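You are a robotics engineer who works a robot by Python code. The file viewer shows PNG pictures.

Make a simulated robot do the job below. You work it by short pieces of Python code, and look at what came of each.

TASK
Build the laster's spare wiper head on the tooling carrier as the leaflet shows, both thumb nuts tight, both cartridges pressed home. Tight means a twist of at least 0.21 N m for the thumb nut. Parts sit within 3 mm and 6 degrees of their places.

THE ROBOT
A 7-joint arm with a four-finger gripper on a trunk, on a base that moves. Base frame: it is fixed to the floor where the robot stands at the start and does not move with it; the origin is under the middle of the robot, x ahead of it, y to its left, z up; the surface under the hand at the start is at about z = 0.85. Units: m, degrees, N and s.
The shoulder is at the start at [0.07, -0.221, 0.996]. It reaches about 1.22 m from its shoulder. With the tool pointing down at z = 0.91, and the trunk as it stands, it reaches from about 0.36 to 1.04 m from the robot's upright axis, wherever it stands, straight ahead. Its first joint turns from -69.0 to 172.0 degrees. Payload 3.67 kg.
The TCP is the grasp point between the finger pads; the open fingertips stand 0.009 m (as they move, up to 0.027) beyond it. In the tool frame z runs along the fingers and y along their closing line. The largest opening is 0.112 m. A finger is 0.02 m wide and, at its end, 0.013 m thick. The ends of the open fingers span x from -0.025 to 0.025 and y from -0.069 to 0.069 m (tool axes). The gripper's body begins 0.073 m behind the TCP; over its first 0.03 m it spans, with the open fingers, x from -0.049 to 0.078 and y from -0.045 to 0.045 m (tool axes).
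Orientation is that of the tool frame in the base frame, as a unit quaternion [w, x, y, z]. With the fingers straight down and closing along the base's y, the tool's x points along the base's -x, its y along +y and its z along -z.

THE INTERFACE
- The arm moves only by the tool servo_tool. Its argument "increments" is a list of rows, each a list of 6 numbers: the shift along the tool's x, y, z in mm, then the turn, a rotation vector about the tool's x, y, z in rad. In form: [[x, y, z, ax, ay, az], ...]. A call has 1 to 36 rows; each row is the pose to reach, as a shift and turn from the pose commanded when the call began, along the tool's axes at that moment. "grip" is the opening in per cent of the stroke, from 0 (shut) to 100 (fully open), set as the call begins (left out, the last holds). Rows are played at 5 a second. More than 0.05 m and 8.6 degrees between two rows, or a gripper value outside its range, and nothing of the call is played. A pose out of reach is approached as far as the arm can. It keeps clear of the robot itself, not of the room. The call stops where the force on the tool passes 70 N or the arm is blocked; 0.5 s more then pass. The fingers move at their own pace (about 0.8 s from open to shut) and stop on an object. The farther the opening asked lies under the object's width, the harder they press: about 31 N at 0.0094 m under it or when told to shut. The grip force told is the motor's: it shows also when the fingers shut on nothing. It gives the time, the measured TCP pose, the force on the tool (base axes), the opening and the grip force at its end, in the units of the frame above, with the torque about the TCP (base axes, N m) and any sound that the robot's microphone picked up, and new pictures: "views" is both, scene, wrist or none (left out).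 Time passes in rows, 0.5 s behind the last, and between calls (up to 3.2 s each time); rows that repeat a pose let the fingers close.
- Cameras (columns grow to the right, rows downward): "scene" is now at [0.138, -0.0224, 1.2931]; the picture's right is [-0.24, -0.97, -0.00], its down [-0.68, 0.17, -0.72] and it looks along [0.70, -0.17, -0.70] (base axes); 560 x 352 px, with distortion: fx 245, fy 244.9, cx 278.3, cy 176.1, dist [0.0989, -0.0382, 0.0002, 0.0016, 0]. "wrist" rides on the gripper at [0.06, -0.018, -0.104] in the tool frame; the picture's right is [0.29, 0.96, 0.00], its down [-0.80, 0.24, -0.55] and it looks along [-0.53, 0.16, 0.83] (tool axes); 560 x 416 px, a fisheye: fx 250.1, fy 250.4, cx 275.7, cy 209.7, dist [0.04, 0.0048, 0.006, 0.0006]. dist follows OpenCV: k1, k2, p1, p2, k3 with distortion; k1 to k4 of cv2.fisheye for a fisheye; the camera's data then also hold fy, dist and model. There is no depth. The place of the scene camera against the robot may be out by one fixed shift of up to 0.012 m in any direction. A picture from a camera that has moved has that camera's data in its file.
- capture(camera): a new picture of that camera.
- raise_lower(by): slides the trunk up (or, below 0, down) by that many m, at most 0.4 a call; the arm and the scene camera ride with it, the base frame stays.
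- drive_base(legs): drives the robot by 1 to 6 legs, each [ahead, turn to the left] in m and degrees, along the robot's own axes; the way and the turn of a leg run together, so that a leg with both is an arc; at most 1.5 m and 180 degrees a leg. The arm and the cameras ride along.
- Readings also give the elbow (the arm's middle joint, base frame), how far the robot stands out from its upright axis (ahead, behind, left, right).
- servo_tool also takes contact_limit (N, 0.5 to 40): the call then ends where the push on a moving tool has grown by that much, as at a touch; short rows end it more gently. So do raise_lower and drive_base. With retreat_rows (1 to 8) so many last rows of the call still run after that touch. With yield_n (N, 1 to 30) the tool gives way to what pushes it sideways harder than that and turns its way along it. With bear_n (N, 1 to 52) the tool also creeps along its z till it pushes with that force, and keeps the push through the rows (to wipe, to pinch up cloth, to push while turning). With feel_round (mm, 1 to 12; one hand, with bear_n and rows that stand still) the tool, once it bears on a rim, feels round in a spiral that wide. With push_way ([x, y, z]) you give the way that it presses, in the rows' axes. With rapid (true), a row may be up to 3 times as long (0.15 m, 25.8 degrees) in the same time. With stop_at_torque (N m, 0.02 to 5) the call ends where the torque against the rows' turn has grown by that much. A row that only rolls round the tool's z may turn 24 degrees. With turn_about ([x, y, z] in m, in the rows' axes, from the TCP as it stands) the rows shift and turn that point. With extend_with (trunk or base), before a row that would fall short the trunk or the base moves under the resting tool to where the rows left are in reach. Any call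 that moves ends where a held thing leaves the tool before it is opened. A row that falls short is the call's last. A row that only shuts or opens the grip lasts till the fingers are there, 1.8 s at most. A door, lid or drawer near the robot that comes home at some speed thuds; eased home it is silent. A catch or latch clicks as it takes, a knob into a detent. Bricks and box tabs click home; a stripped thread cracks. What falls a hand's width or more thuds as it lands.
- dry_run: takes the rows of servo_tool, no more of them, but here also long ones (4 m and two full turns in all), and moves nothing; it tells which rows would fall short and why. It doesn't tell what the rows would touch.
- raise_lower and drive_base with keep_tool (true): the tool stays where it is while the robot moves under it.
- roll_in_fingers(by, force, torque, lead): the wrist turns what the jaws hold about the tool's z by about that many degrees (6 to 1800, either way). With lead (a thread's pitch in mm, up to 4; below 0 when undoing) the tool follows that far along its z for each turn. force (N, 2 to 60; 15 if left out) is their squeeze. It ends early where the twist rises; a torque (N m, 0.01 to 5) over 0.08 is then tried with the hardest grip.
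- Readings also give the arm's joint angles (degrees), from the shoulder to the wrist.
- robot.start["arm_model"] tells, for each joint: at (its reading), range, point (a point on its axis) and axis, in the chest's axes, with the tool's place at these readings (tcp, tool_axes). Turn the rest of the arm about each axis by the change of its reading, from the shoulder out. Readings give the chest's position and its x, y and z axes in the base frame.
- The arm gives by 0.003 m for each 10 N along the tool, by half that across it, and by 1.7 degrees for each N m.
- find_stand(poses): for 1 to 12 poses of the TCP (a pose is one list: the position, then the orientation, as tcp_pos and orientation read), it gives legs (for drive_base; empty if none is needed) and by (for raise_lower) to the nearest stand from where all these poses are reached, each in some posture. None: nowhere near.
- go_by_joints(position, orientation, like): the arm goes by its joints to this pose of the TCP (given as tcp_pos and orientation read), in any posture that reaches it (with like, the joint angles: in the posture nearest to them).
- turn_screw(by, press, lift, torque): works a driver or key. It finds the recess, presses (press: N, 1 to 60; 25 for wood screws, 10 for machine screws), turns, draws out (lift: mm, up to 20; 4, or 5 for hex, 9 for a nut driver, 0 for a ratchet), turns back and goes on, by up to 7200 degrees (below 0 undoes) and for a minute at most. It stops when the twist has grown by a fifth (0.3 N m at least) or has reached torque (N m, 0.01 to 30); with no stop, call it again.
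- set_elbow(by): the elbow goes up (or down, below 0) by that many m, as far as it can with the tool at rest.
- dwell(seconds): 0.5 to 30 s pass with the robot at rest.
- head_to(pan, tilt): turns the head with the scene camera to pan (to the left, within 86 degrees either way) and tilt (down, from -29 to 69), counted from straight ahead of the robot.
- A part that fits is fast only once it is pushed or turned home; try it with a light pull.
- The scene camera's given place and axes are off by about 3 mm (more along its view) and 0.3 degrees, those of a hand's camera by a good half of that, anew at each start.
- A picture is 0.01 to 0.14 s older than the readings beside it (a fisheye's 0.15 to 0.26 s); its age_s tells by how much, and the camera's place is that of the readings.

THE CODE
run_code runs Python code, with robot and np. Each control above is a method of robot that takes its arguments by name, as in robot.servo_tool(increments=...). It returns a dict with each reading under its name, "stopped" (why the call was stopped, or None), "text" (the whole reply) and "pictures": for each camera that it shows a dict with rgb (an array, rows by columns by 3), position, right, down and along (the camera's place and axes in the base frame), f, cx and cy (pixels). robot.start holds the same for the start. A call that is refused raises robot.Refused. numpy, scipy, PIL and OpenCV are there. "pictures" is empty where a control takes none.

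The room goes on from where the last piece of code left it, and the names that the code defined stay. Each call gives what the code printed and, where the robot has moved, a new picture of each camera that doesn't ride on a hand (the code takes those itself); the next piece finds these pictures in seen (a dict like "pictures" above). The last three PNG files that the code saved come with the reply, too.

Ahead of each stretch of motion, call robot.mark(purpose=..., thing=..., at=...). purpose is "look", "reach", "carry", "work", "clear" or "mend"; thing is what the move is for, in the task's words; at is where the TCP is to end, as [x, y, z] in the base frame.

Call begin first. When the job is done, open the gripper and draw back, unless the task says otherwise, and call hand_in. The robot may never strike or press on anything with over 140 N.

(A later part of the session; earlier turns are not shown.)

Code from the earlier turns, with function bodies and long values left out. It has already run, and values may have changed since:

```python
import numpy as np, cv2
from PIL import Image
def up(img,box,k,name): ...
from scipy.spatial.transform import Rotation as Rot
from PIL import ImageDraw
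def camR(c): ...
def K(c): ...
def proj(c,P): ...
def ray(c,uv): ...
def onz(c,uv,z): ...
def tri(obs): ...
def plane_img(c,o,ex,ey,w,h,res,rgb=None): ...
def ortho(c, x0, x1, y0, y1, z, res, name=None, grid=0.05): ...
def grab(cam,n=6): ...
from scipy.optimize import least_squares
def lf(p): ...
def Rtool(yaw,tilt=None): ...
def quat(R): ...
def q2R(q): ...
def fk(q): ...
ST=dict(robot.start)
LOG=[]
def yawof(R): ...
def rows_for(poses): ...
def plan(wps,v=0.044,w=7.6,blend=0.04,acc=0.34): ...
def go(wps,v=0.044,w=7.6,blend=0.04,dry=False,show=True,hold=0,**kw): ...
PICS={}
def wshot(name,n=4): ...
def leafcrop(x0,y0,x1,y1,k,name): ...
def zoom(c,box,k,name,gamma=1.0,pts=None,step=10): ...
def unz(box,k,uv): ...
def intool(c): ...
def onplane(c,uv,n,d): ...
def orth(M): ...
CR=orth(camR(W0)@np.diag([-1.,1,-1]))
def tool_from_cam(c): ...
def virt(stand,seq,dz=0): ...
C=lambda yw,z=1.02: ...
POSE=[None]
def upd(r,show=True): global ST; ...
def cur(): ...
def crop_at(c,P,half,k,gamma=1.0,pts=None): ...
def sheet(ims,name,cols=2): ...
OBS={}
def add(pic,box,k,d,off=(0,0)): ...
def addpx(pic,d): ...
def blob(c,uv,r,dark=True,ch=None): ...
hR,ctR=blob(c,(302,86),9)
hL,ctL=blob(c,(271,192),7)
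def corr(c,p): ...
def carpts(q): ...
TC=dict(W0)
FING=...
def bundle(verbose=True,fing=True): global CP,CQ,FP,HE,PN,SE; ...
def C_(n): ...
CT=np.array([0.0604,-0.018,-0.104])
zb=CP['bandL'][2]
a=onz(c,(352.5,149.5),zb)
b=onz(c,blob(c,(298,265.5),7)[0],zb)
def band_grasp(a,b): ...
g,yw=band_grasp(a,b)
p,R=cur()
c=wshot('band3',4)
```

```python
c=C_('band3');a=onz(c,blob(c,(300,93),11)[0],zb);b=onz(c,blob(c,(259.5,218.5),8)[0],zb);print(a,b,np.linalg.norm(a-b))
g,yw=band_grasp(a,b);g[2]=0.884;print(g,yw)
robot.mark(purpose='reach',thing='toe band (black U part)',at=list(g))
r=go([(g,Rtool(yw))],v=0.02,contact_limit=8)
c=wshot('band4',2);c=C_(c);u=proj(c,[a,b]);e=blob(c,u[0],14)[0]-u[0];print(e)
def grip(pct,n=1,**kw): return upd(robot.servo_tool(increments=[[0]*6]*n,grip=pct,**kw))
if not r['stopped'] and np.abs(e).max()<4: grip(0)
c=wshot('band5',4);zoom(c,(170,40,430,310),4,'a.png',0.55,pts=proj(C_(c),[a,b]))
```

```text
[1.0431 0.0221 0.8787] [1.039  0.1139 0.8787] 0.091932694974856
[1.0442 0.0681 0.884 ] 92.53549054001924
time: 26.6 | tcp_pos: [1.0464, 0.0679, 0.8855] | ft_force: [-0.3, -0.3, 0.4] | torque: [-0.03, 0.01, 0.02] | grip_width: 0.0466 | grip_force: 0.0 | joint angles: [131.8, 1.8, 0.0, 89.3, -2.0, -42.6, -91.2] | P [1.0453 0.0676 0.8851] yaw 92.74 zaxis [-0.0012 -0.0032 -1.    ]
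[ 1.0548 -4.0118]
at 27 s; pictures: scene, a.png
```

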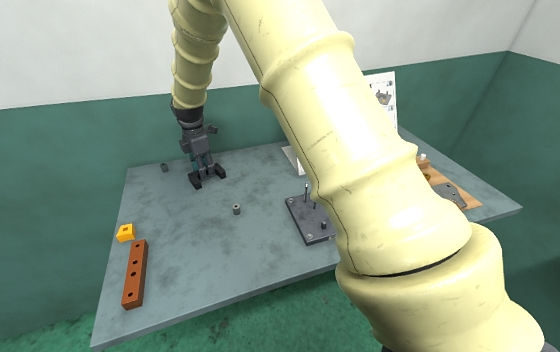

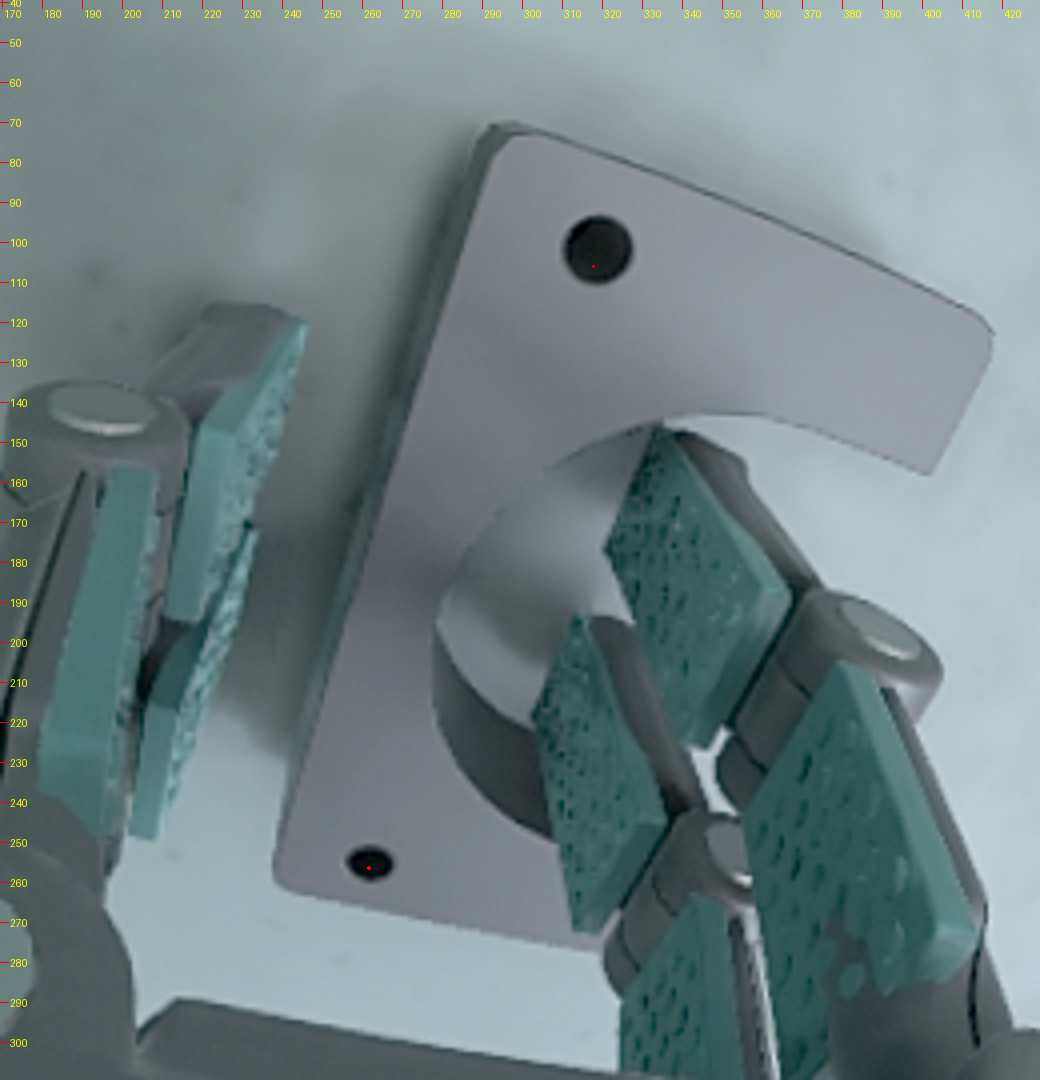

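```python
for n,(u1,r1,u2,r2) in dict(band3=((300,93),11,(259.5,218.5),8),band5=((319,102),13,(262,255),9)).items():
    c=C_(n);a=onz(c,blob(c,u1,r1)[1],zb).mean(0);b=onz(c,blob(c,u2,r2)[1],zb).mean(0);print(n,a,b,np.linalg.norm(a-b),c['position'])
ims=[]
for n in ['band1','band2','band3','band5']:
    im=np.array(ortho(C_(n),0.98,1.14,-0.05,0.06,0.849,0.0002,None,None)).astype(float).mean(2); im=cv2.GaussianBlur(im,(0,0),3)/cv2.GaussianBlur(im,(0,0),25)
    im=Image.fromarray(np.clip(128+(im-1)*1200,0,255).astype(np.uint8)).convert('RGB');d=ImageDraw.Draw(im)
    for k in range(0,800,100): d.line([(k,0),(k,800)],fill=(255,0,0));d.line([(0,k),(800,k)],fill=(255,0,0))
    ims.append(im)
sheet(ims,'a.png')
for l in LOG[2:]:
    f=fk(l['joint angles']);x,y,h=l['robot x, y, heading'];CA=np.array(l['chest axes']).T
    print(l['pose'][0],np.array(l['tcp_pos'])-l['pose'][0],CA@f[0]+l['chest position']-l['pose'][0],l['chest position'],l['robot x, y, heading'],CA[:,0])
```

```text
band3 [1.0431 0.0221 0.8787] [1.039  0.1139 0.8787] 0.09195486179022672 [1.0615 0.0081 1.0264]
band5 [1.0433 0.0202 0.8787] [1.039  0.1129 0.8787] 0.09273274902435623 [1.0669 0.0102 0.9882]
code24:6: RuntimeWarning: invalid value encountered in divide
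  im=np.array(ortho(C_(n),0.98,1.14,-0.05,0.06,0.849,0.0002,None,None)).astype(float).mean(2); im=cv2.GaussianBlur(im,(0,0),3)/cv2.GaussianBlur(im,(0,0),25)
code24:7: RuntimeWarning: invalid value encountered in cast
  im=Image.fromarray(np.clip(128+(im-1)*1200,0,255).astype(np.uint8)).convert('RGB');d=ImageDraw.Draw(im)
[ 0.5434 -0.4224  1.1602] [ 0.0008  0.0001 -0.0011] [ 0.0019 -0.0001 -0.    ] [0.001, -0.0018, 1.1162] [0.0013, -0.0023, -0.2] [ 1.      0.     -0.0002]
[ 0.7625 -0.1203  1.1598] [ 0.0006 -0.001  -0.0002] [ 0.0005 -0.     -0.0002] [0.2079, 0.286, 1.1164] [0.2097, 0.2881, 1.7] [ 0.9996  0.0265 -0.0003]
[ 0.7626 -0.1202  1.1599] [ 0.0006 -0.0009 -0.0003] [ 0.0005  0.0001 -0.0003] [0.2076, 0.2858, 1.1164] [0.2096, 0.2881, 1.8] [ 0.9996  0.0273 -0.0001]
[ 0.6881 -0.1459  1.0134] [0.002  0.0002 0.0014] [0.0025 0.0006 0.0015] [0.2076, 0.2856, 1.1164] [0.2096, 0.2881, 1.8] [ 0.9996  0.0273 -0.0001]
[1.0818 0.0493 0.9652] [ 0.0022  0.0001 -0.0007] [0.0026 0.0003 0.0014] [0.2075, 0.286, 1.116] [0.2096, 0.2881, 1.8] [0.9996 0.0273 0.    ]
[1.0757 0.0487 0.9019] [ 0.0003 -0.0002 -0.0007] [ 0.0016 -0.0002  0.0012] [0.2045, 0.2867, 1.1177] [0.2095, 0.2881, 1.7] [0.9996 0.0269 0.0029]
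[1.0413 0.0666 0.9236] [0.0018 0.0001 0.0007] [ 0.0014 -0.0016  0.0013] [0.2077, 0.2847, 1.1171] [0.2096, 0.2881, 1.8] [ 0.9996  0.0272 -0.0003]
[1.0453 0.0676 0.8851] [0.0011 0.0003 0.0004] [0.0009 0.0005 0.0005] [0.2075, 0.2848, 1.1171] [0.2096, 0.2881, 1.8] [ 0.9996  0.0272 -0.0002]
at 27 s; pictures: a.png
```

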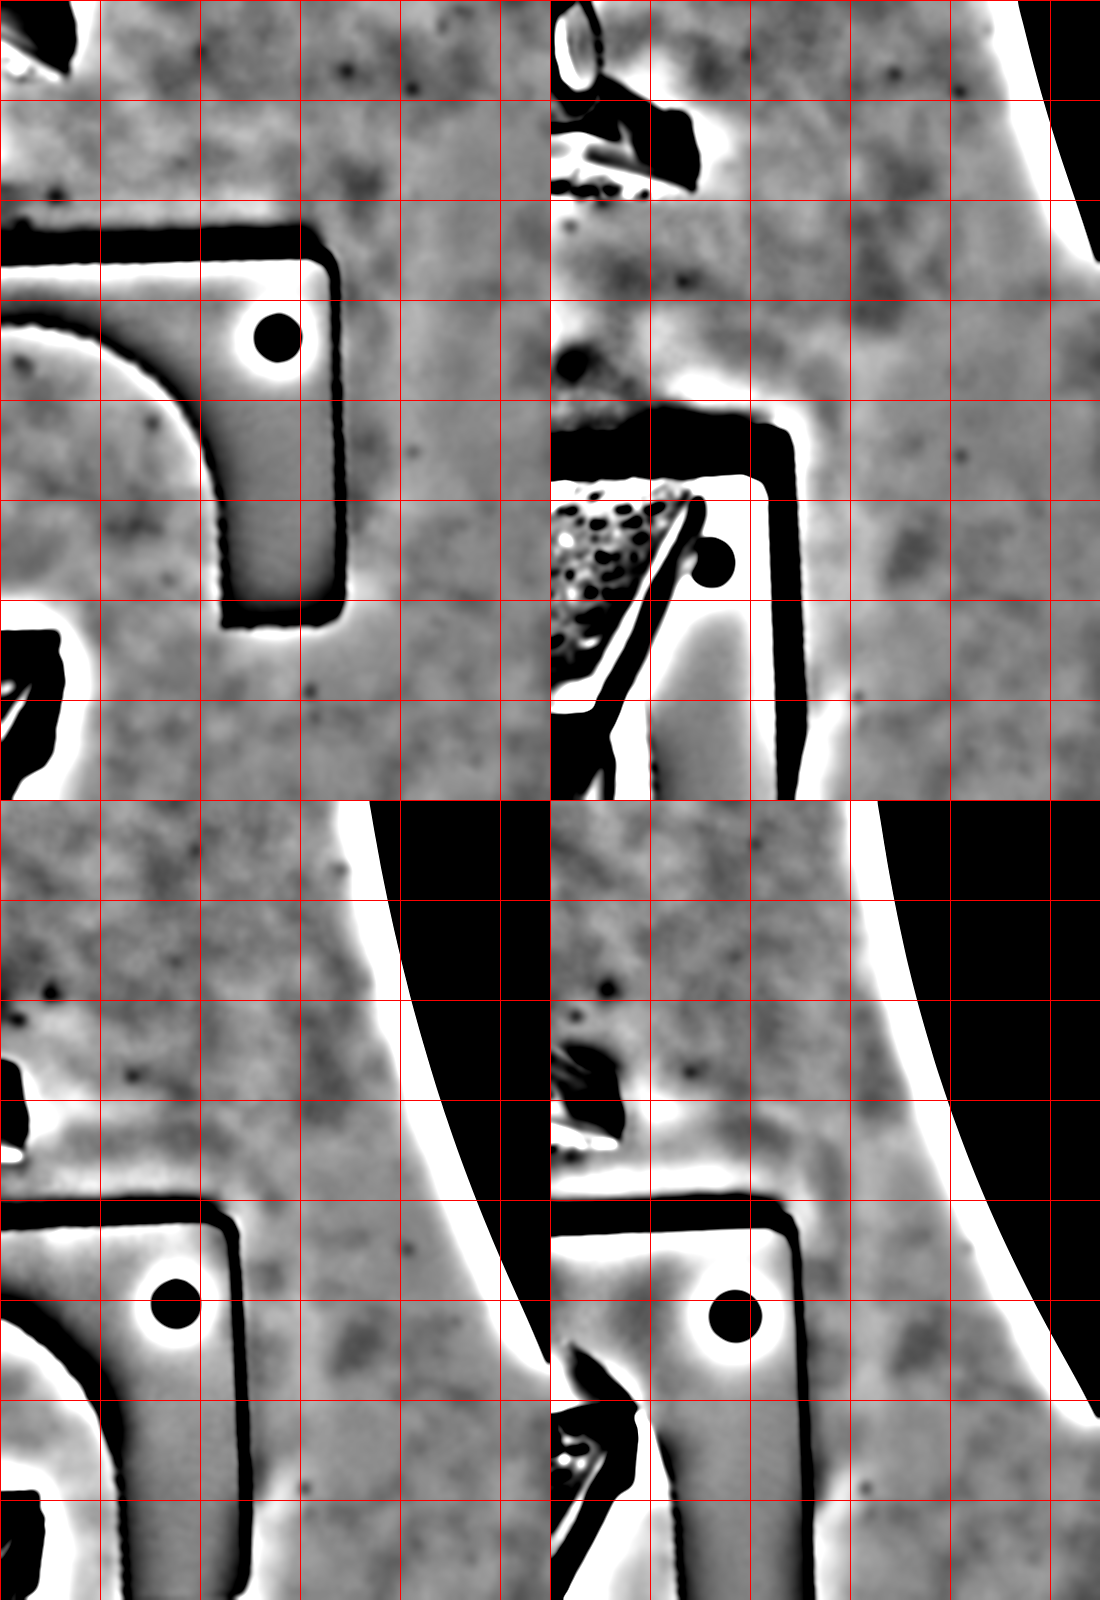

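```python
RAW=[]
def upd(r,show=True):
    global ST
    if 'tcp_pos' in r: ST=r
    c=robot.capture(camera='wrist')['pictures']['wrist']; p,R=tool_from_cam(c); p2,R2=np.array(ST['tcp_pos']),q2R(ST['orientation'])
    RAW.append((p,R,p2,R2)); POSE[0]=((p+p2)/2,orth(R+R2))
    l={k:v for k,v in r.items() if k!='pictures'}; l['pose']=POSE[0]; LOG.append(l)
    if show:
        keep=[l for l in r['text'].split('\n') if not l.startswith(('chest','stands','head','trunk','orientation','elbow','joints allow','robot x','tcp_pos'))]
        p,R=POSE[0]; print(' | '.join(keep),'| P',p,'yaw %.2f zaxis'%yawof(R),R[:,2])
    return r
grip(0)
c=wshot('band6',4);zoom(c,(170,40,430,310),4,'a.png',0.55)
t=corr(dict(TC,rgb=c['rgb']),HE)
```

```text
time: 27.6 | ft_force: [0.2, 0.3, -0.1] | mean force: [0.17, -0.03, 0.78] | torque: [0.08, 0.05, 0.01] | grip_width: 0.0213 | grip_force: 30.1 | joint angles: [131.8, 1.8, 0.0, 89.3, -2.0, -42.6, -91.2] | P [1.0457 0.0677 0.8851] yaw 92.83 zaxis [-0.0011 -0.0039 -1.    ]
at 28 s; pictures: scene, a.png
```

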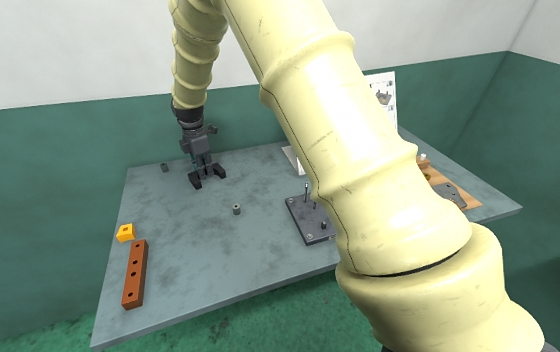

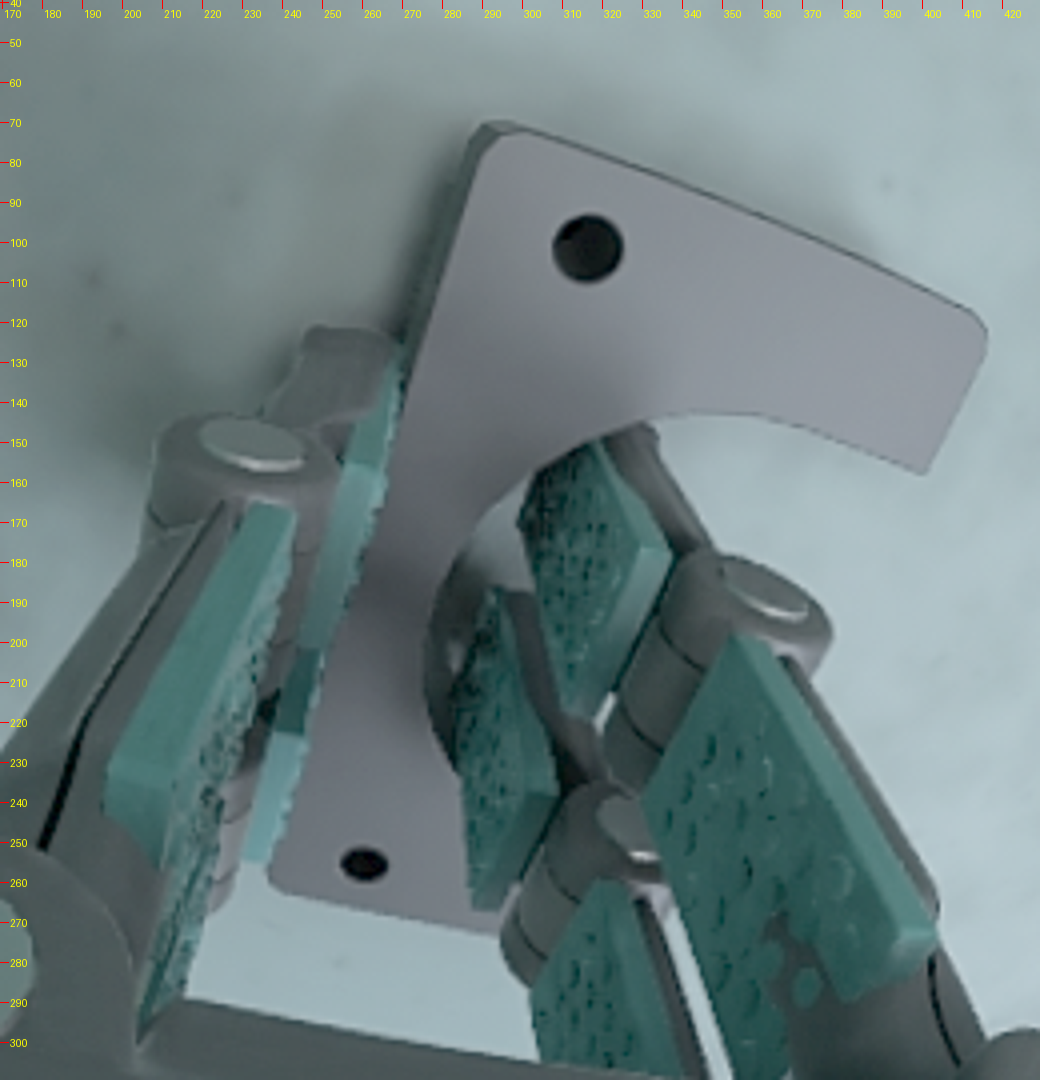

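```python
import inspect
def bundle(verbose=True):
    global HE,SE,CQ,CP,PN
    base=list(carpts(np.ones(15)).keys())
    free=[n for n in OBS if n not in base and len(OBS[n])>1]; pics=sorted({k for n in base+free for k in OBS[n]})
    x0=np.r_[np.zeros(12),[663,-176,870,-16,114,84,62,50,81,46,16,42,53,-56,23],np.zeros(4),[59,8,32,22,24.5,5.3],np.zeros(6*len(pics)),np.ravel([tri([(PICS[k],uv) for k,uv in OBS[n].items()])[0]*1000 for n in free])]
    def res(x,out=False):
        P=carpts(x[12:27])
        pn=x[37:37+6*len(pics)].reshape(-1,6); fp=x[37+6*len(pics):].reshape(-1,3)
        for n,p in zip(free,fp): P[n]=p/1000
        r=[x[:3]/2,x[3:6]/.2,x[6:9]/6,x[9:12]/.35,x[27:31],(pn/[.6,.6,.6,.1,.1,.1]).ravel()];E={}
        for k,e in zip(pics,pn):
            ns=[n for n in P if n in OBS and k in OBS[n]]
            cc=corr(PICS[k],(x[:6] if PICS[k]['model']=='fisheye' else x[6:12])+e)
            er=proj(cc,[P[n] for n in ns])-[OBS[n][k] for n in ns]; r.append(er.ravel()/.25);E[k]=dict(zip(ns,er.round(1).tolist()))
        tc=corr(TC,x[:6])
        for i,(uv,xs,ys) in enumerate(FING):
            xs=np.sign(xs)*np.where(np.abs(xs)>.01,x[35],x[36])/1000
            er=proj(tc,np.c_[xs,np.array(ys)*x[31+2*i]/1000,np.ones(7)*x[32+2*i]/1000])-uv; r.append(er.ravel()/.6)
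        r.append([(x[32]-8.5)/1.,(x[35]-24.7)/.5])
        return (P,E) if out else np.concatenate(r)
    s=least_squares(res,x0,loss='soft_l1',f_scale=2);x=s.x; sd=np.sqrt(np.abs(np.diag(np.linalg.pinv(s.jac.T@s.jac))))
    HE=x[:6];SE=x[6:12];CQ=x[12:27];CP,E=res(x,True);PN=dict(zip(pics,x[37:37+6*len(pics)].reshape(-1,6)))
    print('HE',HE,sd[:6],'\nSE',SE,'\nCQ',CQ.round(2),'\n sd',sd[12:27].round(2),'fing',x[31:37])
    if verbose:
        for k in E: print(k,PN[k].round(2),E[k])
def setcam(c,p,R):
    c['tcp'],c['R']=p,R; c['position']=p+R@CT; c['right'],c['down'],c['along']=CR@R.T
for n,c in PICS.items():
    if c['model']=='fisheye':
        if n=='band6': setcam(c,*cur())
        else:
            p,R=tool_from_cam(c)
            l=min([robot.start]+LOG,key=lambda l:np.linalg.norm(np.array(l['tcp_pos'])-p)); setcam(c,(p+np.array(l['tcp_pos']))/2,orth(R+q2R(l['orientation'])))
def wshot(name,n=4):
    c=grab('wrist',n); setcam(c,*cur()); c['grip']=ST['grip_width']; PICS[name]=c; return c
def C_(n):
    c=PICS[n] if isinstance(n,str) else n
    return corr(c,(HE if c['model']=='fisheye' else SE)+(PN.get(n,0) if isinstance(n,str) else 0))
def T_(n): return corr(dict(TC,rgb=PICS[n]['rgb']),HE)
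bundle()
def pair_in_tool(n,u1,u2,dist,nrm=(0,0,1)):
    t=T_(n);z=0.0
    for i in range(4):
        a=onplane(t,u1,nrm,z).reshape(-1,3).mean(0);b=onplane(t,u2,nrm,z).reshape(-1,3).mean(0);z0=t['position']@np.array(nrm); z=z0+(z-z0)*dist/np.linalg.norm(a-b)
    return a,b
c=PICS['band6'];a,b=pair_in_tool('band6',blob(c,(316,102),13)[1],blob(c,(260,255),9)[1],CQ[9]*2/1000);print(a,b)
CY=CQ[3];CU=np.array([np.sin(np.radians(CY)),-np.cos(np.radians(CY)),0]);CV=np.array([-CU[1],CU[0],0])
yw=CY+90+np.degrees(np.arctan2((a-b)[1],(a-b)[0]));R=Rtool(yw);print(yw,R@(a-b)/np.linalg.norm(a-b),CU)
tg=(CP['dowL']+CP['dowR'])/2+[0,0,0.03+0.012]-R@((a+b)/2);print(tg)
robot.mark(purpose='carry',thing='toe band (black U part)',at=[tg[0],tg[1],0.905])
p,_=cur()
go([(p+[-0.01,0,0.06],None),([0.85,-0.05,1.015],Rtool(82)),([tg[0],tg[1],1.015],R),(tg,R)],v=0.036,blend=0.03)
c=wshot('band7',6);zoom(c,(130,0,480,310),4,'a.png',0.7,pts=proj(C_(c),list(CP.values())))
```

```text
HE [-1.0397  0.5964  1.4469 -0.1194 -0.0954  0.0488] [0.2995 0.5681 1.3649 0.1076 0.1107 0.0841] 
SE [-4.5274 -0.4771  5.6981 -0.0846  0.3283  0.1466] 
CQ [ 664.19 -176.66  869.9   -15.98  113.98   83.98   62.34   49.78   80.69   45.96   15.8    42.15   52.9   -56.09   23.45] 
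 sd [0.66 0.7  1.82 0.11 0.43 0.33 0.26 0.3  0.63 0.2  0.22 0.56 0.22 0.28 0.49] fing [57.8019  8.2265 31.7491 24.0231 25.3893  5.1767]
S0 [ 0.19  0.05 -0.04 -0.01  0.05 -0.  ] {'cBL': [-0.1, 0.1], 'cBR': [0.1, 0.2], 'cFL': [0.1, 0.4], 'cFR': [-0.1, 0.1], 'studL': [-0.0, -0.3], 'studR': [0.2, 0.1], 'dowL': [0.1, -0.1], 'dowR': [-0.2, -0.3], 'pegL': [0.4, 0.0], 'pegR': [-0.3, -0.1]}
S1 [-0.23 -0.05  0.1   0.   -0.03  0.01] {'cBL': [-0.0, -0.1], 'cBR': [0.3, 0.2], 'cFL': [-0.2, -1.1], 'cFR': [0.3, -0.4], 'studL': [-0.2, 0.2], 'studR': [-0.2, 0.3], 'dowL': [-0.1, 0.3], 'dowR': [0.1, -0.2], 'pegL': [0.0, 0.2], 'pegR': [-0.1, 0.2]}
W0 [ 0.1   0.36 -0.08 -0.07  0.02  0.02] {'cFL': [0.0, 0.0], 'studR': [0.1, 0.3], 'dowR': [-0.1, -0.2], 'pegL': [0.0, 0.1], 'pegR': [-0.1, -0.1]}
car1 [ 0.17  0.05 -0.09 -0.01 -0.04 -0.04] {'cBL': [-0.1, 0.2], 'cBR': [-0.2, -0.0], 'cFL': [-0.1, -0.2], 'studL': [0.2, 0.1], 'studR': [0.2, -0.2], 'dowL': [-0.0, 0.1], 'dowR': [0.1, 0.1], 'pegL': [-0.1, -0.1]}
car2 [ 0.25 -0.45  0.12  0.05  0.04  0.  ] {'cBL': [0.1, 0.2], 'cFL': [0.2, -0.4], 'cFR': [-0.0, 0.0], 'studL': [-0.1, -0.1], 'dowL': [0.1, -0.0], 'dowR': [0.0, -0.1], 'pegL': [-0.3, 0.2], 'pegR': [0.1, 0.0]}
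[0.0473 0.0028 0.0047] [-0.0446  0.0031  0.0047]
73.87787882013082 [-0.2753 -0.9614  0.    ] [-0.2753 -0.9614  0.    ]
[ 0.6826 -0.1805  0.9588]
time: 31.8 | ft_force: [-1.0, 0.3, -1.0] | torque: [-0.01, -0.03, 0.03] | grip_width: 0.0213 | grip_force: 30.3 | joint angles: [164.7, 14.6, -29.9, 132.0, -9.8, -27.8, -96.6] | P [ 0.6832 -0.1812  0.959 ] yaw 73.96 zaxis [ 0.0005 -0.0004 -1.    ]
at 32 s; pictures: scene, a.png
```

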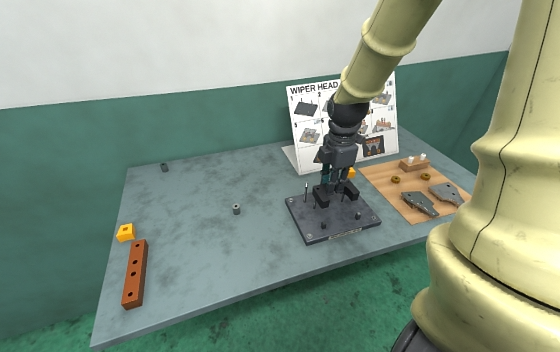

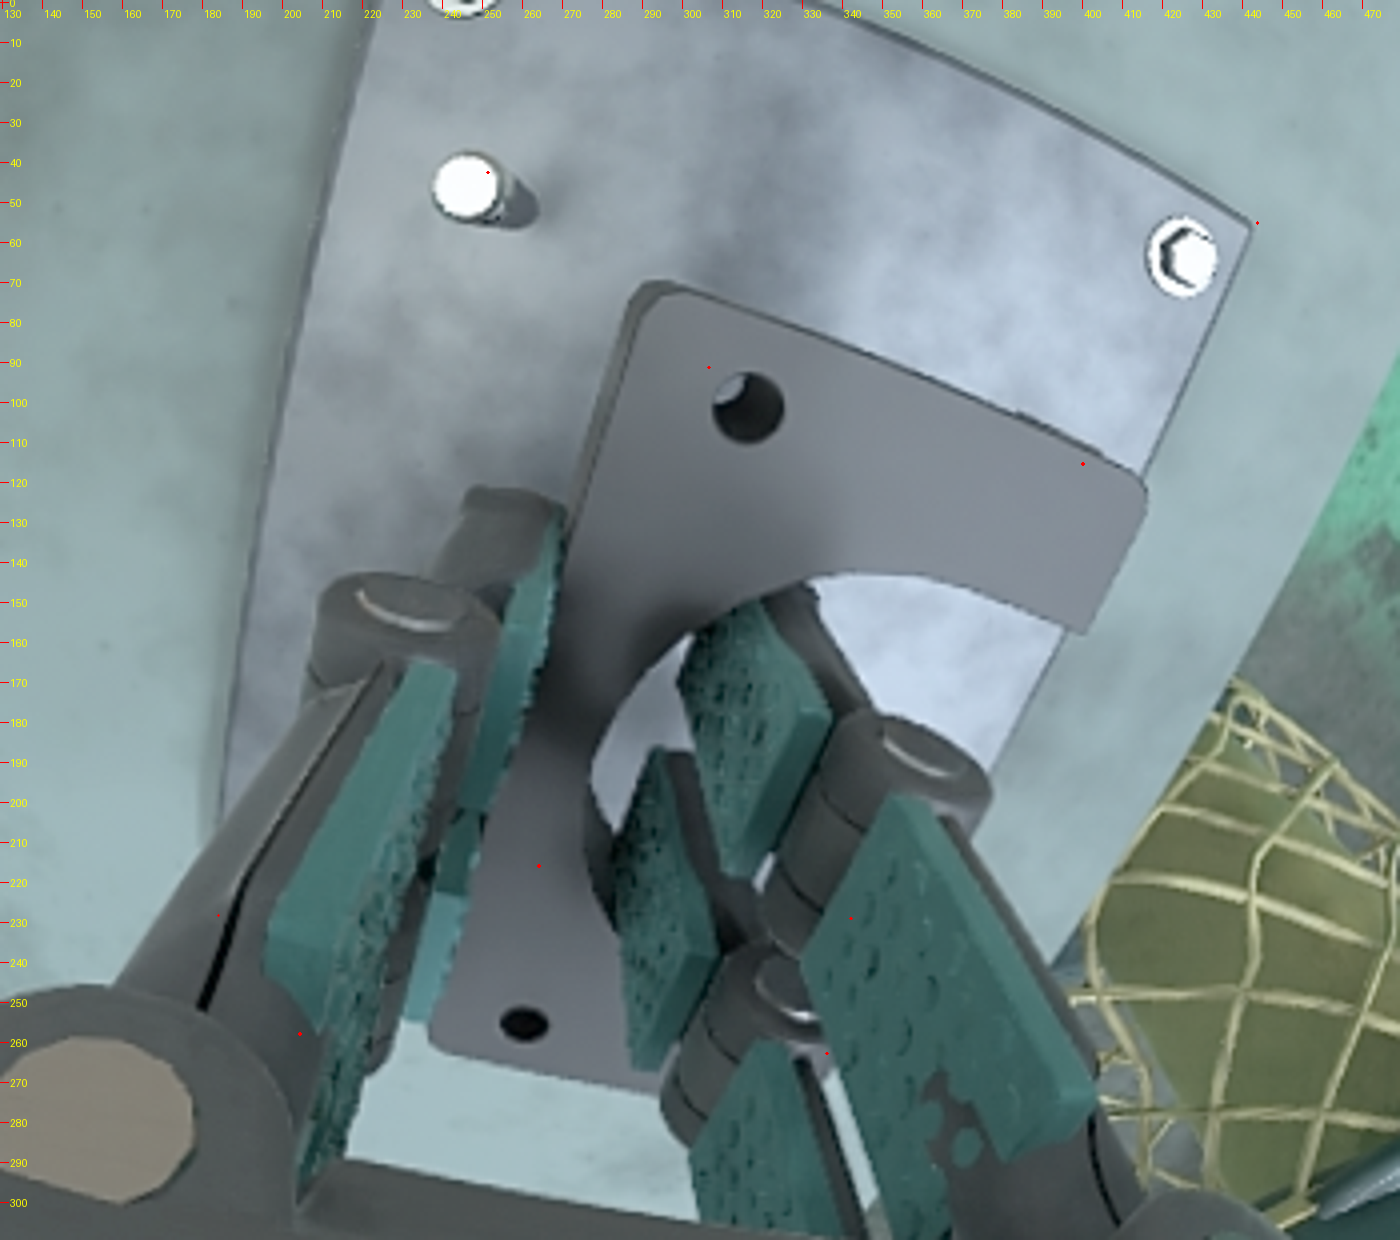

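```python
def bp(c,o_,w,h,res,s1=0.0008,s2=0.004):
    im=np.log(plane_img(c,o_,CU,-CV,w,h,res).astype(np.float32).mean(2)+5)
    return cv2.GaussianBlur(im,(0,0),s1/res)-cv2.GaussianBlur(im,(0,0),s2/res)
def cw(u,v,h=0): return CQ[:3]/1000+(u*CU+v*CV+np.array([0,0,h]))/1000
def wc(p): 
    d=np.asarray(p)*1000-CQ[:3]; return np.stack([d@CU,d@CV,d[...,2]],-1)
ims=[]
for n in ['car1','car2','band7','W0']:
    im=bp(C_(n),cw(-130,100),650,500,0.0004); im=Image.fromarray(np.clip(128+im*2000,0,255).astype(np.uint8)).convert('RGB');d=ImageDraw.Draw(im)
    for k in range(0,800,100): d.line([(k,0),(k,800)],fill=(255,0,0));d.line([(0,k),(800,k)],fill=(255,0,0))
    ims.append(im)
sheet(ims,'a.png')
def match(ref,new,h,ur,vr,step,half,res=0.0004,srch=14,th=0.8):
    w=int((ur[1]-ur[0])/1000/res);hh=int((vr[1]-vr[0])/1000/res);o_=cw(ur[0],vr[1],h)
    A=bp(ref,o_,w,hh,res);B=bp(new,o_,w,hh,res);hp=int(half/1000/res);st=int(step/1000/res);out=[]
    for y in range(hp+srch,hh-hp-srch,st):
        for x in range(hp+srch,w-hp-srch,st):
            a=A[y-hp:y+hp+1,x-hp:x+hp+1]
            if a.std()<0.002 or np.abs(a).max()>0.09: continue
            m=cv2.matchTemplate(B[y-hp-srch:y+hp+srch+1,x-hp-srch:x+hp+srch+1],a,cv2.TM_CCOEFF_NORMED);j,i=np.unravel_index(m.argmax(),m.shape)
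            if m.max()<th or min(i,j)==0 or max(i,j)==2*srch: continue
            g_=np.array([m[j,i+1]-m[j,i-1],m[j+1,i]-m[j-1,i]])/2;xy=(m[j+1,i+1]+m[j-1,i-1]-m[j+1,i-1]-m[j-1,i+1])/4
            H=np.array([[m[j,i+1]+m[j,i-1]-2*m[j,i],xy],[xy,m[j+1,i]+m[j-1,i]-2*m[j,i]]])
            if np.linalg.det(H)<=1e-9: continue
            dd=np.array([i-srch,j-srch])-np.linalg.solve(H,g_)
            P=o_+res*(x*CU-y*CV);out.append((P,P+res*(dd[0]*CU-dd[1]*CV),m.max()))
    return out
for n in ['car1','band7']:
    ms=match(C_('car2'),C_(n),0,(-118,118),(-88,88),10,8);print(n,len(ms))
    for P,Q,s in ms[::3]: print(wc(P)[:2].round(0),(wc(Q)-wc(P))[:2].round(2),round(float(s),2))
```

```text
car1 115
[-44.  64.] [-0.04  0.37] 0.82
[-14.  64.] [0.37 0.31] 0.99
[16. 64.] [0.31 0.35] 0.98
[46. 64.] [0.39 0.26] 0.97
[-24.  54.] [0.2  0.38] 0.93
[ 6. 54.] [0.36 0.32] 0.99
[36. 54.] [0.3  0.16] 0.98
[-34.  44.] [0.23 0.2 ] 0.94
[-4. 44.] [0.3  0.28] 0.97
[26. 44.] [0.39 0.32] 0.96
[-94.  34.] [0.24 0.1 ] 0.97
[-54.  34.] [ 0.59 -0.33] 0.87
[ 6. 34.] [0.34 0.15] 0.98
[36. 34.] [ 0.2  -0.04] 0.92
[-94.  24.] [0.23 0.03] 0.99
[-34.  24.] [0.27 0.36] 0.86
[16. 24.] [0.28 0.26] 0.98
[-104.   14.] [-0.67 -0.14] 0.82
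[-74.  14.] [0.09 0.16] 0.95
[-4. 14.] [0.32 0.61] 0.87
[26. 14.] [-0.05  0.42] 0.92
[-74.   4.] [0.07 0.11] 0.99
[6. 4.] [0.34 0.05] 0.93
[-84.  -6.] [ 0.08 -0.04] 0.99
[-54.  -6.] [ 0.01 -0.06] 0.9
[-24.  -6.] [0.28 0.1 ] 0.97
[ 6. -6.] [0.19 0.15] 0.98
[-94. -16.] [ 0.   -0.11] 0.99
[-64. -16.] [ 0.17 -0.05] 0.98
[-34. -16.] [0.28 0.07] 0.94
[ -4. -16.] [0.19 0.19] 0.93
[-94. -26.] [-0.04 -0.14] 0.93
[-64. -26.] [ 0.18 -0.03] 0.99
[-34. -26.] [0.24 0.07] 0.98
[ -4. -26.] [0.13 0.17] 0.95
[-74. -36.] [ 0.03 -0.21] 0.95
[-34. -36.] [0.14 0.01] 0.97
[-94. -46.] [ 0.21 -0.42] 0.84
[-84. -56.] [0.26 0.54] 0.82
band7 26
[ 6. 64.] [-2.46  2.26] 0.97
[36. 64.] [-2.03  2.15] 0.97
[16. 54.] [-2.08  2.61] 0.93
[46. 54.] [-1.99  2.11] 0.98
[46. 44.] [-2.09  1.96] 0.99
[ 76. -16.] [-1.36  0.9 ] 0.97
[ 76. -36.] [-1.47  0.76] 0.99
[ 86. -46.] [-1.36  0.52] 0.98
[  6. -66.] [-2.56  0.53] 0.96
at 32 s; pictures: a.png
```

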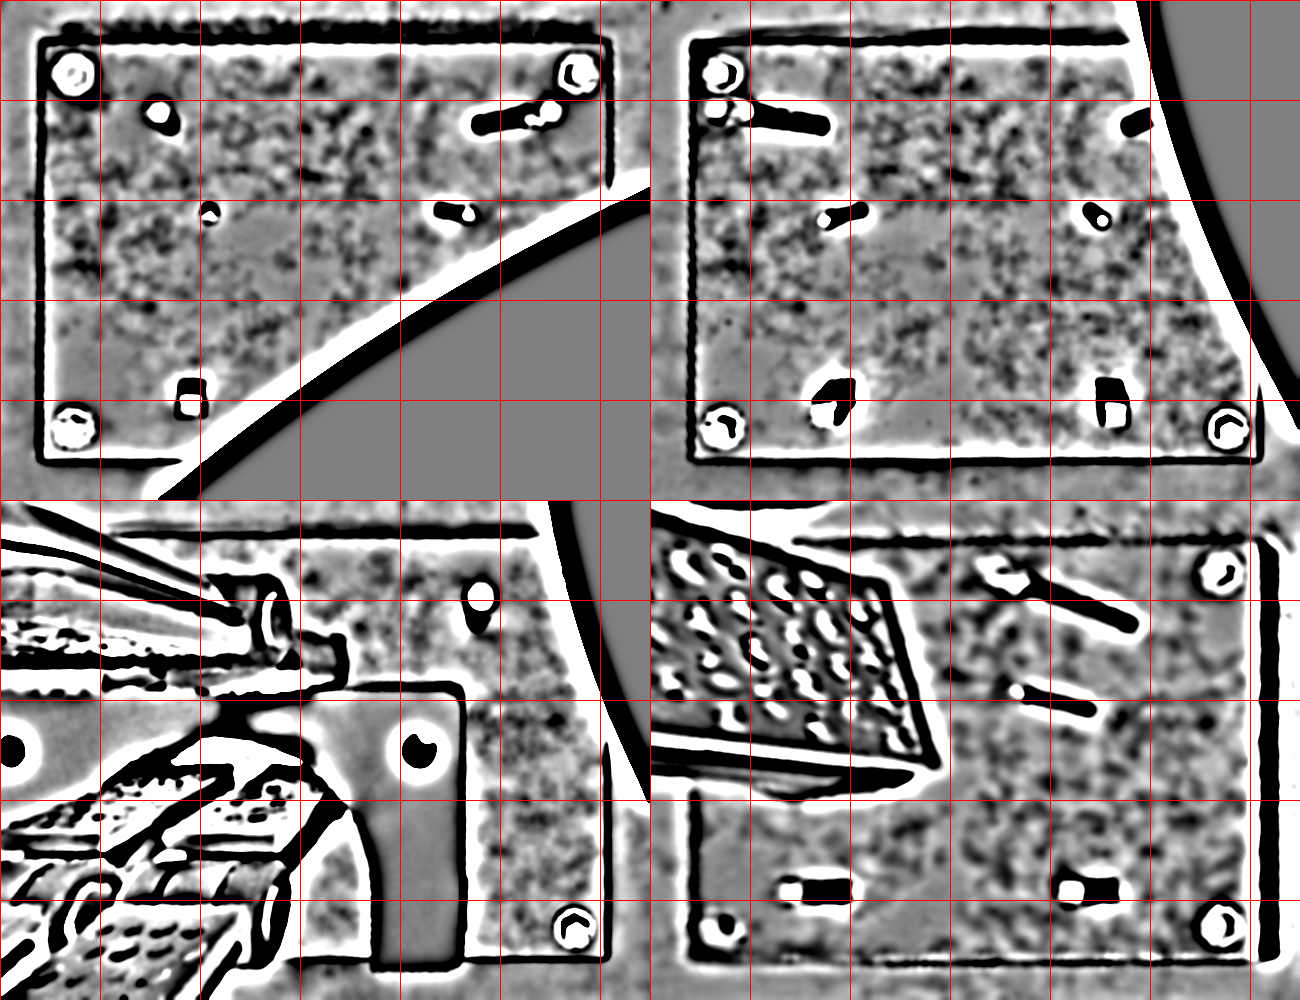

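```python
TM={};ZT=850.
def addtex(ref,new,table=True):
    A,B=C_(ref),C_(new);out=[]
    for pl_,h,ur,vr,st,hf in [(0,0,(-120,120),(-90,90),7,7)]+([(1,ZT-CQ[2],(-330,260),(-150,260),14,12)] if table else []):
        ms=match(A,B,h,ur,vr,st,hf,th=0.88,srch=16)
        if pl_==1: ms=[m for m in ms if (abs(wc(m[0])[0])>150 or wc(m[0])[1]>125) and wc(m[0])[1]>-105 and wc(m[0])[0]<175 and not(wc(m[0])[0]>-50 and wc(m[0])[1]>175)]
        if len(ms)<6: continue
        P=np.array([m[0] for m in ms]);Q=np.array([m[1] for m in ms])
        M,inl=cv2.estimateAffinePartial2D((P[:,:2]*1000).astype(np.float32),(Q[:,:2]*1000).astype(np.float32),ransacReprojThreshold=0.6 if pl_==0 else 1.0);inl=inl.ravel()>0
        if inl.sum()>=5: TM[ref,new,pl_]=(proj(A,P[inl]),proj(B,Q[inl]))
        out.append((pl_,len(ms),int(inl.sum())))
    return out
def bundle(verbose=True):
    global HE,SE,CQ,CP,PN,ZT
    base=list(carpts(np.ones(15)).keys())
    pics=sorted({k for n in base for k in OBS[n]}|{k for t in TM for k in t[:2]})
    x0=np.r_[HE,SE,CQ,ZT,np.zeros(3),[58,8,32,24,25,5.3],np.ravel([PN.get(k,np.zeros(6)) for k in pics])]
    def res(x,out=False):
        P=carpts(x[12:27]); pn=x[37:].reshape(-1,6)
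        r=[x[:3]/2,x[3:6]/.2,x[6:9]/6,x[9:12]/.35,[(x[27]-850)/5],x[28:31],(pn/[1,1,1,.12,.12,.12]).ravel()];E={};cams={}
        for k,e in zip(pics,pn):
            cams[k]=cc=corr(PICS[k],(x[:6] if PICS[k]['model']=='fisheye' else x[6:12])+e)
            ns=[n for n in P if k in OBS[n]];E[k]={}
            if ns: er=proj(cc,[P[n] for n in ns])-[OBS[n][k] for n in ns]; r.append((er/np.array([.6 if n[0]=='c' else .2 for n in ns])[:,None]).ravel());E[k]=dict(zip(ns,er.round(1).tolist()))
        for (i,j,pl_),(ui,uj) in TM.items():
            er=proj(cams[j],onz(cams[i],ui,(x[14] if pl_==0 else x[27])/1000))-uj; r.append(er.ravel()/.5);E[j][i+str(pl_)]=round(float(np.sqrt((er**2).mean())),2)
        tc=corr(TC,x[:6])
        for i,(uv,xs,ys) in enumerate(FING):
            xs=np.sign(xs)*np.where(np.abs(xs)>.01,x[35],x[36])/1000
            er=proj(tc,np.c_[xs,np.array(ys)*x[31+2*i]/1000,np.ones(7)*x[32+2*i]/1000])-uv; r.append(er.ravel()/.6)
        r.append([(x[32]-8.5)/1.,(x[35]-24.7)/.5])
        return (P,E) if out else np.concatenate(r)
    s=least_squares(res,x0,loss='soft_l1',f_scale=2,x_scale='jac',max_nfev=25);x=s.x; sd=np.sqrt(np.abs(np.diag(np.linalg.pinv(s.jac.T@s.jac))))
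    HE=x[:6];SE=x[6:12];CQ=x[12:27];ZT=x[27];CP,E=res(x,True);PN.update(dict(zip(pics,x[37:].reshape(-1,6))))
    global CY,CU,CV
    CY=CQ[3];CU=np.array([np.sin(np.radians(CY)),-np.cos(np.radians(CY)),0]);CV=np.array([-CU[1],CU[0],0])
    print('HE',HE,sd[:6],'\nSE',SE,'\nCQ',CQ.round(2),'ZT',ZT,'\n sd',sd[12:27].round(2),'fing',x[31:37])
    if verbose:
        for k in E: print(k,PN[k].round(2),E[k])
addpx('band7',dict(studR=blob(PICS['band7'],(246,46),13,False)[0]))
for a_,b_ in [('car2','car1'),('car2','band7'),('car1','band7'),('car2','W0')]: print(a_,b_,addtex(a_,b_))
bundle()
def truepose(n):
    c=C_(n);t=corr(TC,HE);R=orth(camR(c).T@camR(t));return c['position']-R@t['position'],R
c=PICS['band7'];a,b=pair_in_tool('band6',blob(PICS['band6'],(316,102),13)[1],blob(c,(260,255),9)[1],CQ[9]*2/1000);print(a,b)
p,R=truepose('band7');print(p-cur()[0],R[:,2],yawof(R));print(wc(p+R@(a+[0,0,.03])),wc(p+R@(b+[0,0,.03])))
```

```text
car2 car1 [(0, 251, 244), (1, 109, 109)]
car2 band7 [(0, 60, 56), (1, 31, 31)]
car1 band7 [(0, 38, 34), (1, 68, 62)]
car2 W0 [(0, 172, 149), (1, 33, 32)]
HE [-1.3002  0.4512  1.6709 -0.1836  0.0037  0.0696] [0.245  0.5423 1.3874 0.0782 0.0916 0.0818] 
SE [-2.3739  0.9916  6.2499  0.0685  0.1102  0.0573] 
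CQ [ 664.54 -176.09  871.69  -15.86  113.58   83.71   62.1    49.87   79.67   46.01   15.85   40.9    52.94  -56.09   22.3 ] ZT 851.8306816215187 
 sd [0.76 0.8  1.69 0.11 0.47 0.4  0.22 0.38 0.46 0.18 0.34 0.39 0.2  0.38 0.35] fing [57.6845  8.1632 31.6812 23.907  25.3418  5.1659]
S0 [ 0.28 -0.18  0.3   0.04  0.04  0.01] {'cBL': [-0.0, 0.0], 'cBR': [0.1, 0.1], 'cFL': [0.1, 0.1], 'cFR': [-0.1, -0.2], 'studL': [0.0, -0.3], 'studR': [0.1, 0.1], 'dowL': [0.1, 0.1], 'dowR': [-0.2, -0.1], 'pegL': [0.3, 0.1], 'pegR': [-0.3, -0.0]}
S1 [-0.35  0.2  -0.15 -0.03 -0.03 -0.01] {'cBL': [0.1, -0.4], 'cBR': [0.4, -0.0], 'cFL': [-0.2, -1.5], 'cFR': [0.5, -0.7], 'studL': [-0.1, -0.1], 'studR': [-0.1, 0.1], 'dowL': [-0.1, 0.2], 'dowR': [0.2, -0.3], 'pegL': [-0.0, 0.1], 'pegR': [0.0, 0.1]}
W0 [ 0.53  0.46 -0.19 -0.06 -0.05  0.03] {'cFL': [0.3, 0.2], 'studR': [0.3, 0.7], 'dowR': [-0.0, 0.0], 'pegL': [0.2, 0.1], 'pegR': [-0.0, 0.0], 'car20': 0.08, 'car21': 0.12}
band7 [ 1.21 -1.58  0.77 -0.09  0.12  0.04] {'studR': [0.0, -0.2], 'car20': 0.18, 'car21': 0.18, 'car10': 0.27, 'car11': 0.14}
car1 [ 0.03  0.59  0.12  0.08 -0.01 -0.01] {'cBL': [-0.0, 0.2], 'cBR': [-0.5, 0.0], 'cFL': [-0.1, -0.4], 'studL': [0.2, 0.2], 'studR': [0.1, -0.0], 'dowL': [0.1, 0.1], 'dowR': [-0.0, 0.1], 'pegL': [-0.0, -0.2], 'car20': 0.1, 'car21': 0.1}
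car2 [-0.15  0.25 -0.77 -0.01  0.03 -0.06] {'cBL': [0.3, 0.3], 'cFL': [0.3, -0.5], 'cFR': [0.1, 0.1], 'studL': [0.1, -0.3], 'dowL': [0.2, -0.0], 'dowR': [-0.0, 0.0], 'pegL': [-0.3, 0.1], 'pegR': [0.0, 0.0]}
[0.0472 0.0028 0.0051] [-0.0449  0.0031  0.0051]
[-0.0014 -0.0007 -0.0014] [-0.0016  0.0011 -1.    ] 73.99304417389747
[48.119  15.1084 50.8276] [-43.8941  15.0424  50.8863]
at 32 s; pictures: none, as the robot has not moved
```

```python
REFS=['car2','car1']
def register(n,refs=None,pts=None,table=True,quiet=False):
    PN[n]=np.zeros(6);info=[]
    for rf in (refs or REFS): info.append(addtex(rf,n,table))
    P=[];U=[];Wt=[]
    for (i,j,pl_),(ui,uj) in TM.items():
        if j==n: P.append(onz(C_(i),ui,(CQ[2] if pl_==0 else ZT)/1000));U.append(uj);Wt.append(np.full(len(uj),1/.5))
    for k in CP:
        if n in OBS[k]: P.append(CP[k][None]);U.append(OBS[k][n][None]);Wt.append([1/.2])
    for p_,u_ in (pts or []): P.append(np.array(p_)[None]);U.append(np.array(u_)[None]);Wt.append([1/.2])
    P=np.vstack(P);U=np.vstack(U);Wt=np.concatenate(Wt)
    f=lambda e:np.r_[((proj(corr(PICS[n],HE+e),P)-U)*Wt[:,None]).ravel(),e/[1.2,1.2,1.2,.12,.12,.12]]
    s=least_squares(f,np.zeros(6),loss='soft_l1');PN[n]=s.x
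    p,R=truepose(n)
    if not quiet: print('reg',n,len(P),'rms %.2f'%(0.5*np.sqrt((s.fun[:-6]**2).mean())),'true-read',((p-PICS[n]['tcp'])*1000).round(2),'tcp uvh',wc(p).round(2),'yaw %.2f'%yawof(R),'z',R[:,2])
    return p,R
def rel(du=0,dv=0,dh=0,dyaw=0):
    p,R=cur();return p+(du*CU+dv*CV+np.array([0,0,dh]))/1000,Rot.from_euler('z',dyaw,degrees=True).as_matrix()@R
go([rel(-2.1,0.75,-7)],v=0.008)
wshot('band8',6);addpx('band8',dict(studR=blob(PICS['band8'],proj(C_('band8'),CP['studR'])[0]+[-4,3],15,False)[0]))
p,R=register('band8');print(wc(p+R@(a+[0,0,.03])),wc(p+R@(b+[0,0,.03])))
zoom(PICS['band8'],(130,0,480,310),3,'a.png',0.7,pts=proj(C_('band8'),list(CP.values())))
```

```text
time: 32.9 | ft_force: [0.3, 0.2, -1.1] | torque: [0.0, -0.01, -0.02] | grip_width: 0.0213 | grip_force: 29.7 | joint angles: [163.6, 14.9, -29.4, 132.0, -9.7, -26.8, -96.3] | P [ 0.6861 -0.1788  0.9509] yaw 73.96 zaxis [ 0.0006 -0.0006 -1.    ]
reg band8 179 rms 0.19 true-read [-2.05 -0.9   0.54] tcp uvh [-1.84 19.72 79.72] yaw 74.03 z [-0.0011  0.0003 -1.    ]
[45.3145 16.7635 44.6549] [-46.6985  16.633   44.6503]
at 33 s; pictures: scene, a.png
```

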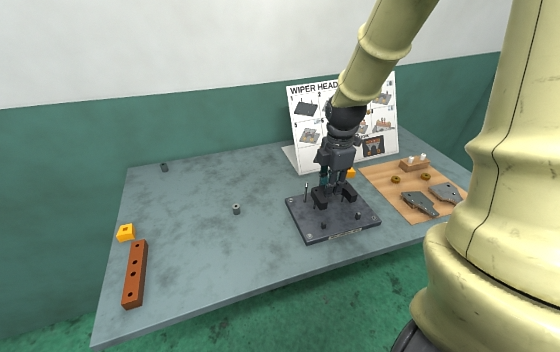

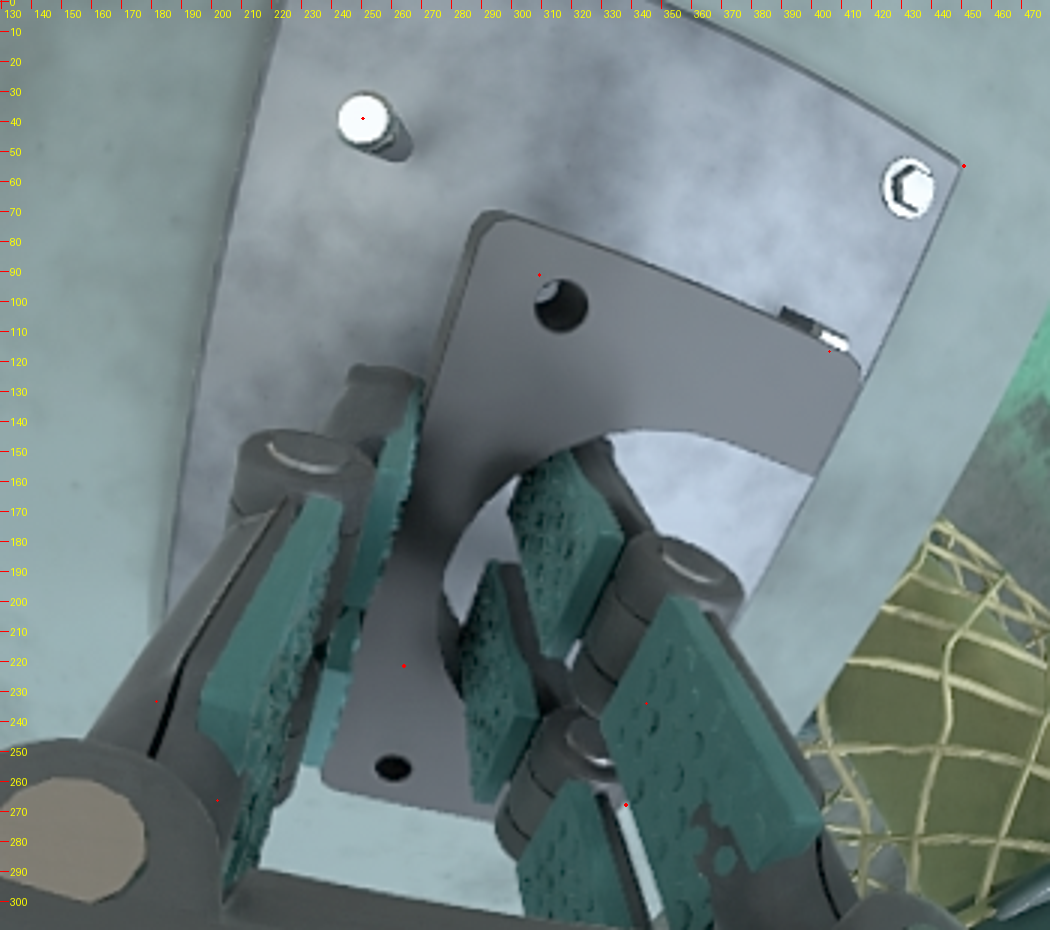

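```python
r=go([rel(0.6,-0.7,-3),rel(0.6,-0.7,-47)],v=0.005,blend=0.001,contact_limit=7)
wshot('band9',4);p,R=register('band9');print(wc(p+R@(a+[0,0,.03])),wc(p+R@(b+[0,0,.03])))
zoom(PICS['band9'],(130,0,480,310),3,'a.png',0.7,pts=proj(C_('band9'),list(CP.values())))
```

```text
time: 35.7 | ft_force: [-0.1, 0.2, 0.8] | torque: [-0.11, 0.13, 0.01] | grip_width: 0.0213 | grip_force: 30.2 | joint angles: [158.6, 17.1, -28.8, 132.5, -10.6, -20.9, -95.6] | P [ 0.6835 -0.179   0.9055] yaw 73.99 zaxis [ 0.0001 -0.0028 -1.    ]
reg band9 134 rms 0.21 true-read [-0.15 -0.42 -0.69] tcp uvh [-1.9  19.03 33.08] yaw 73.97 z [-0.0015 -0.0026 -1.    ]
[45.3495 16.0332 -1.8462] [-46.6632  15.998   -2.1177]
at 36 s; pictures: scene, a.png
```

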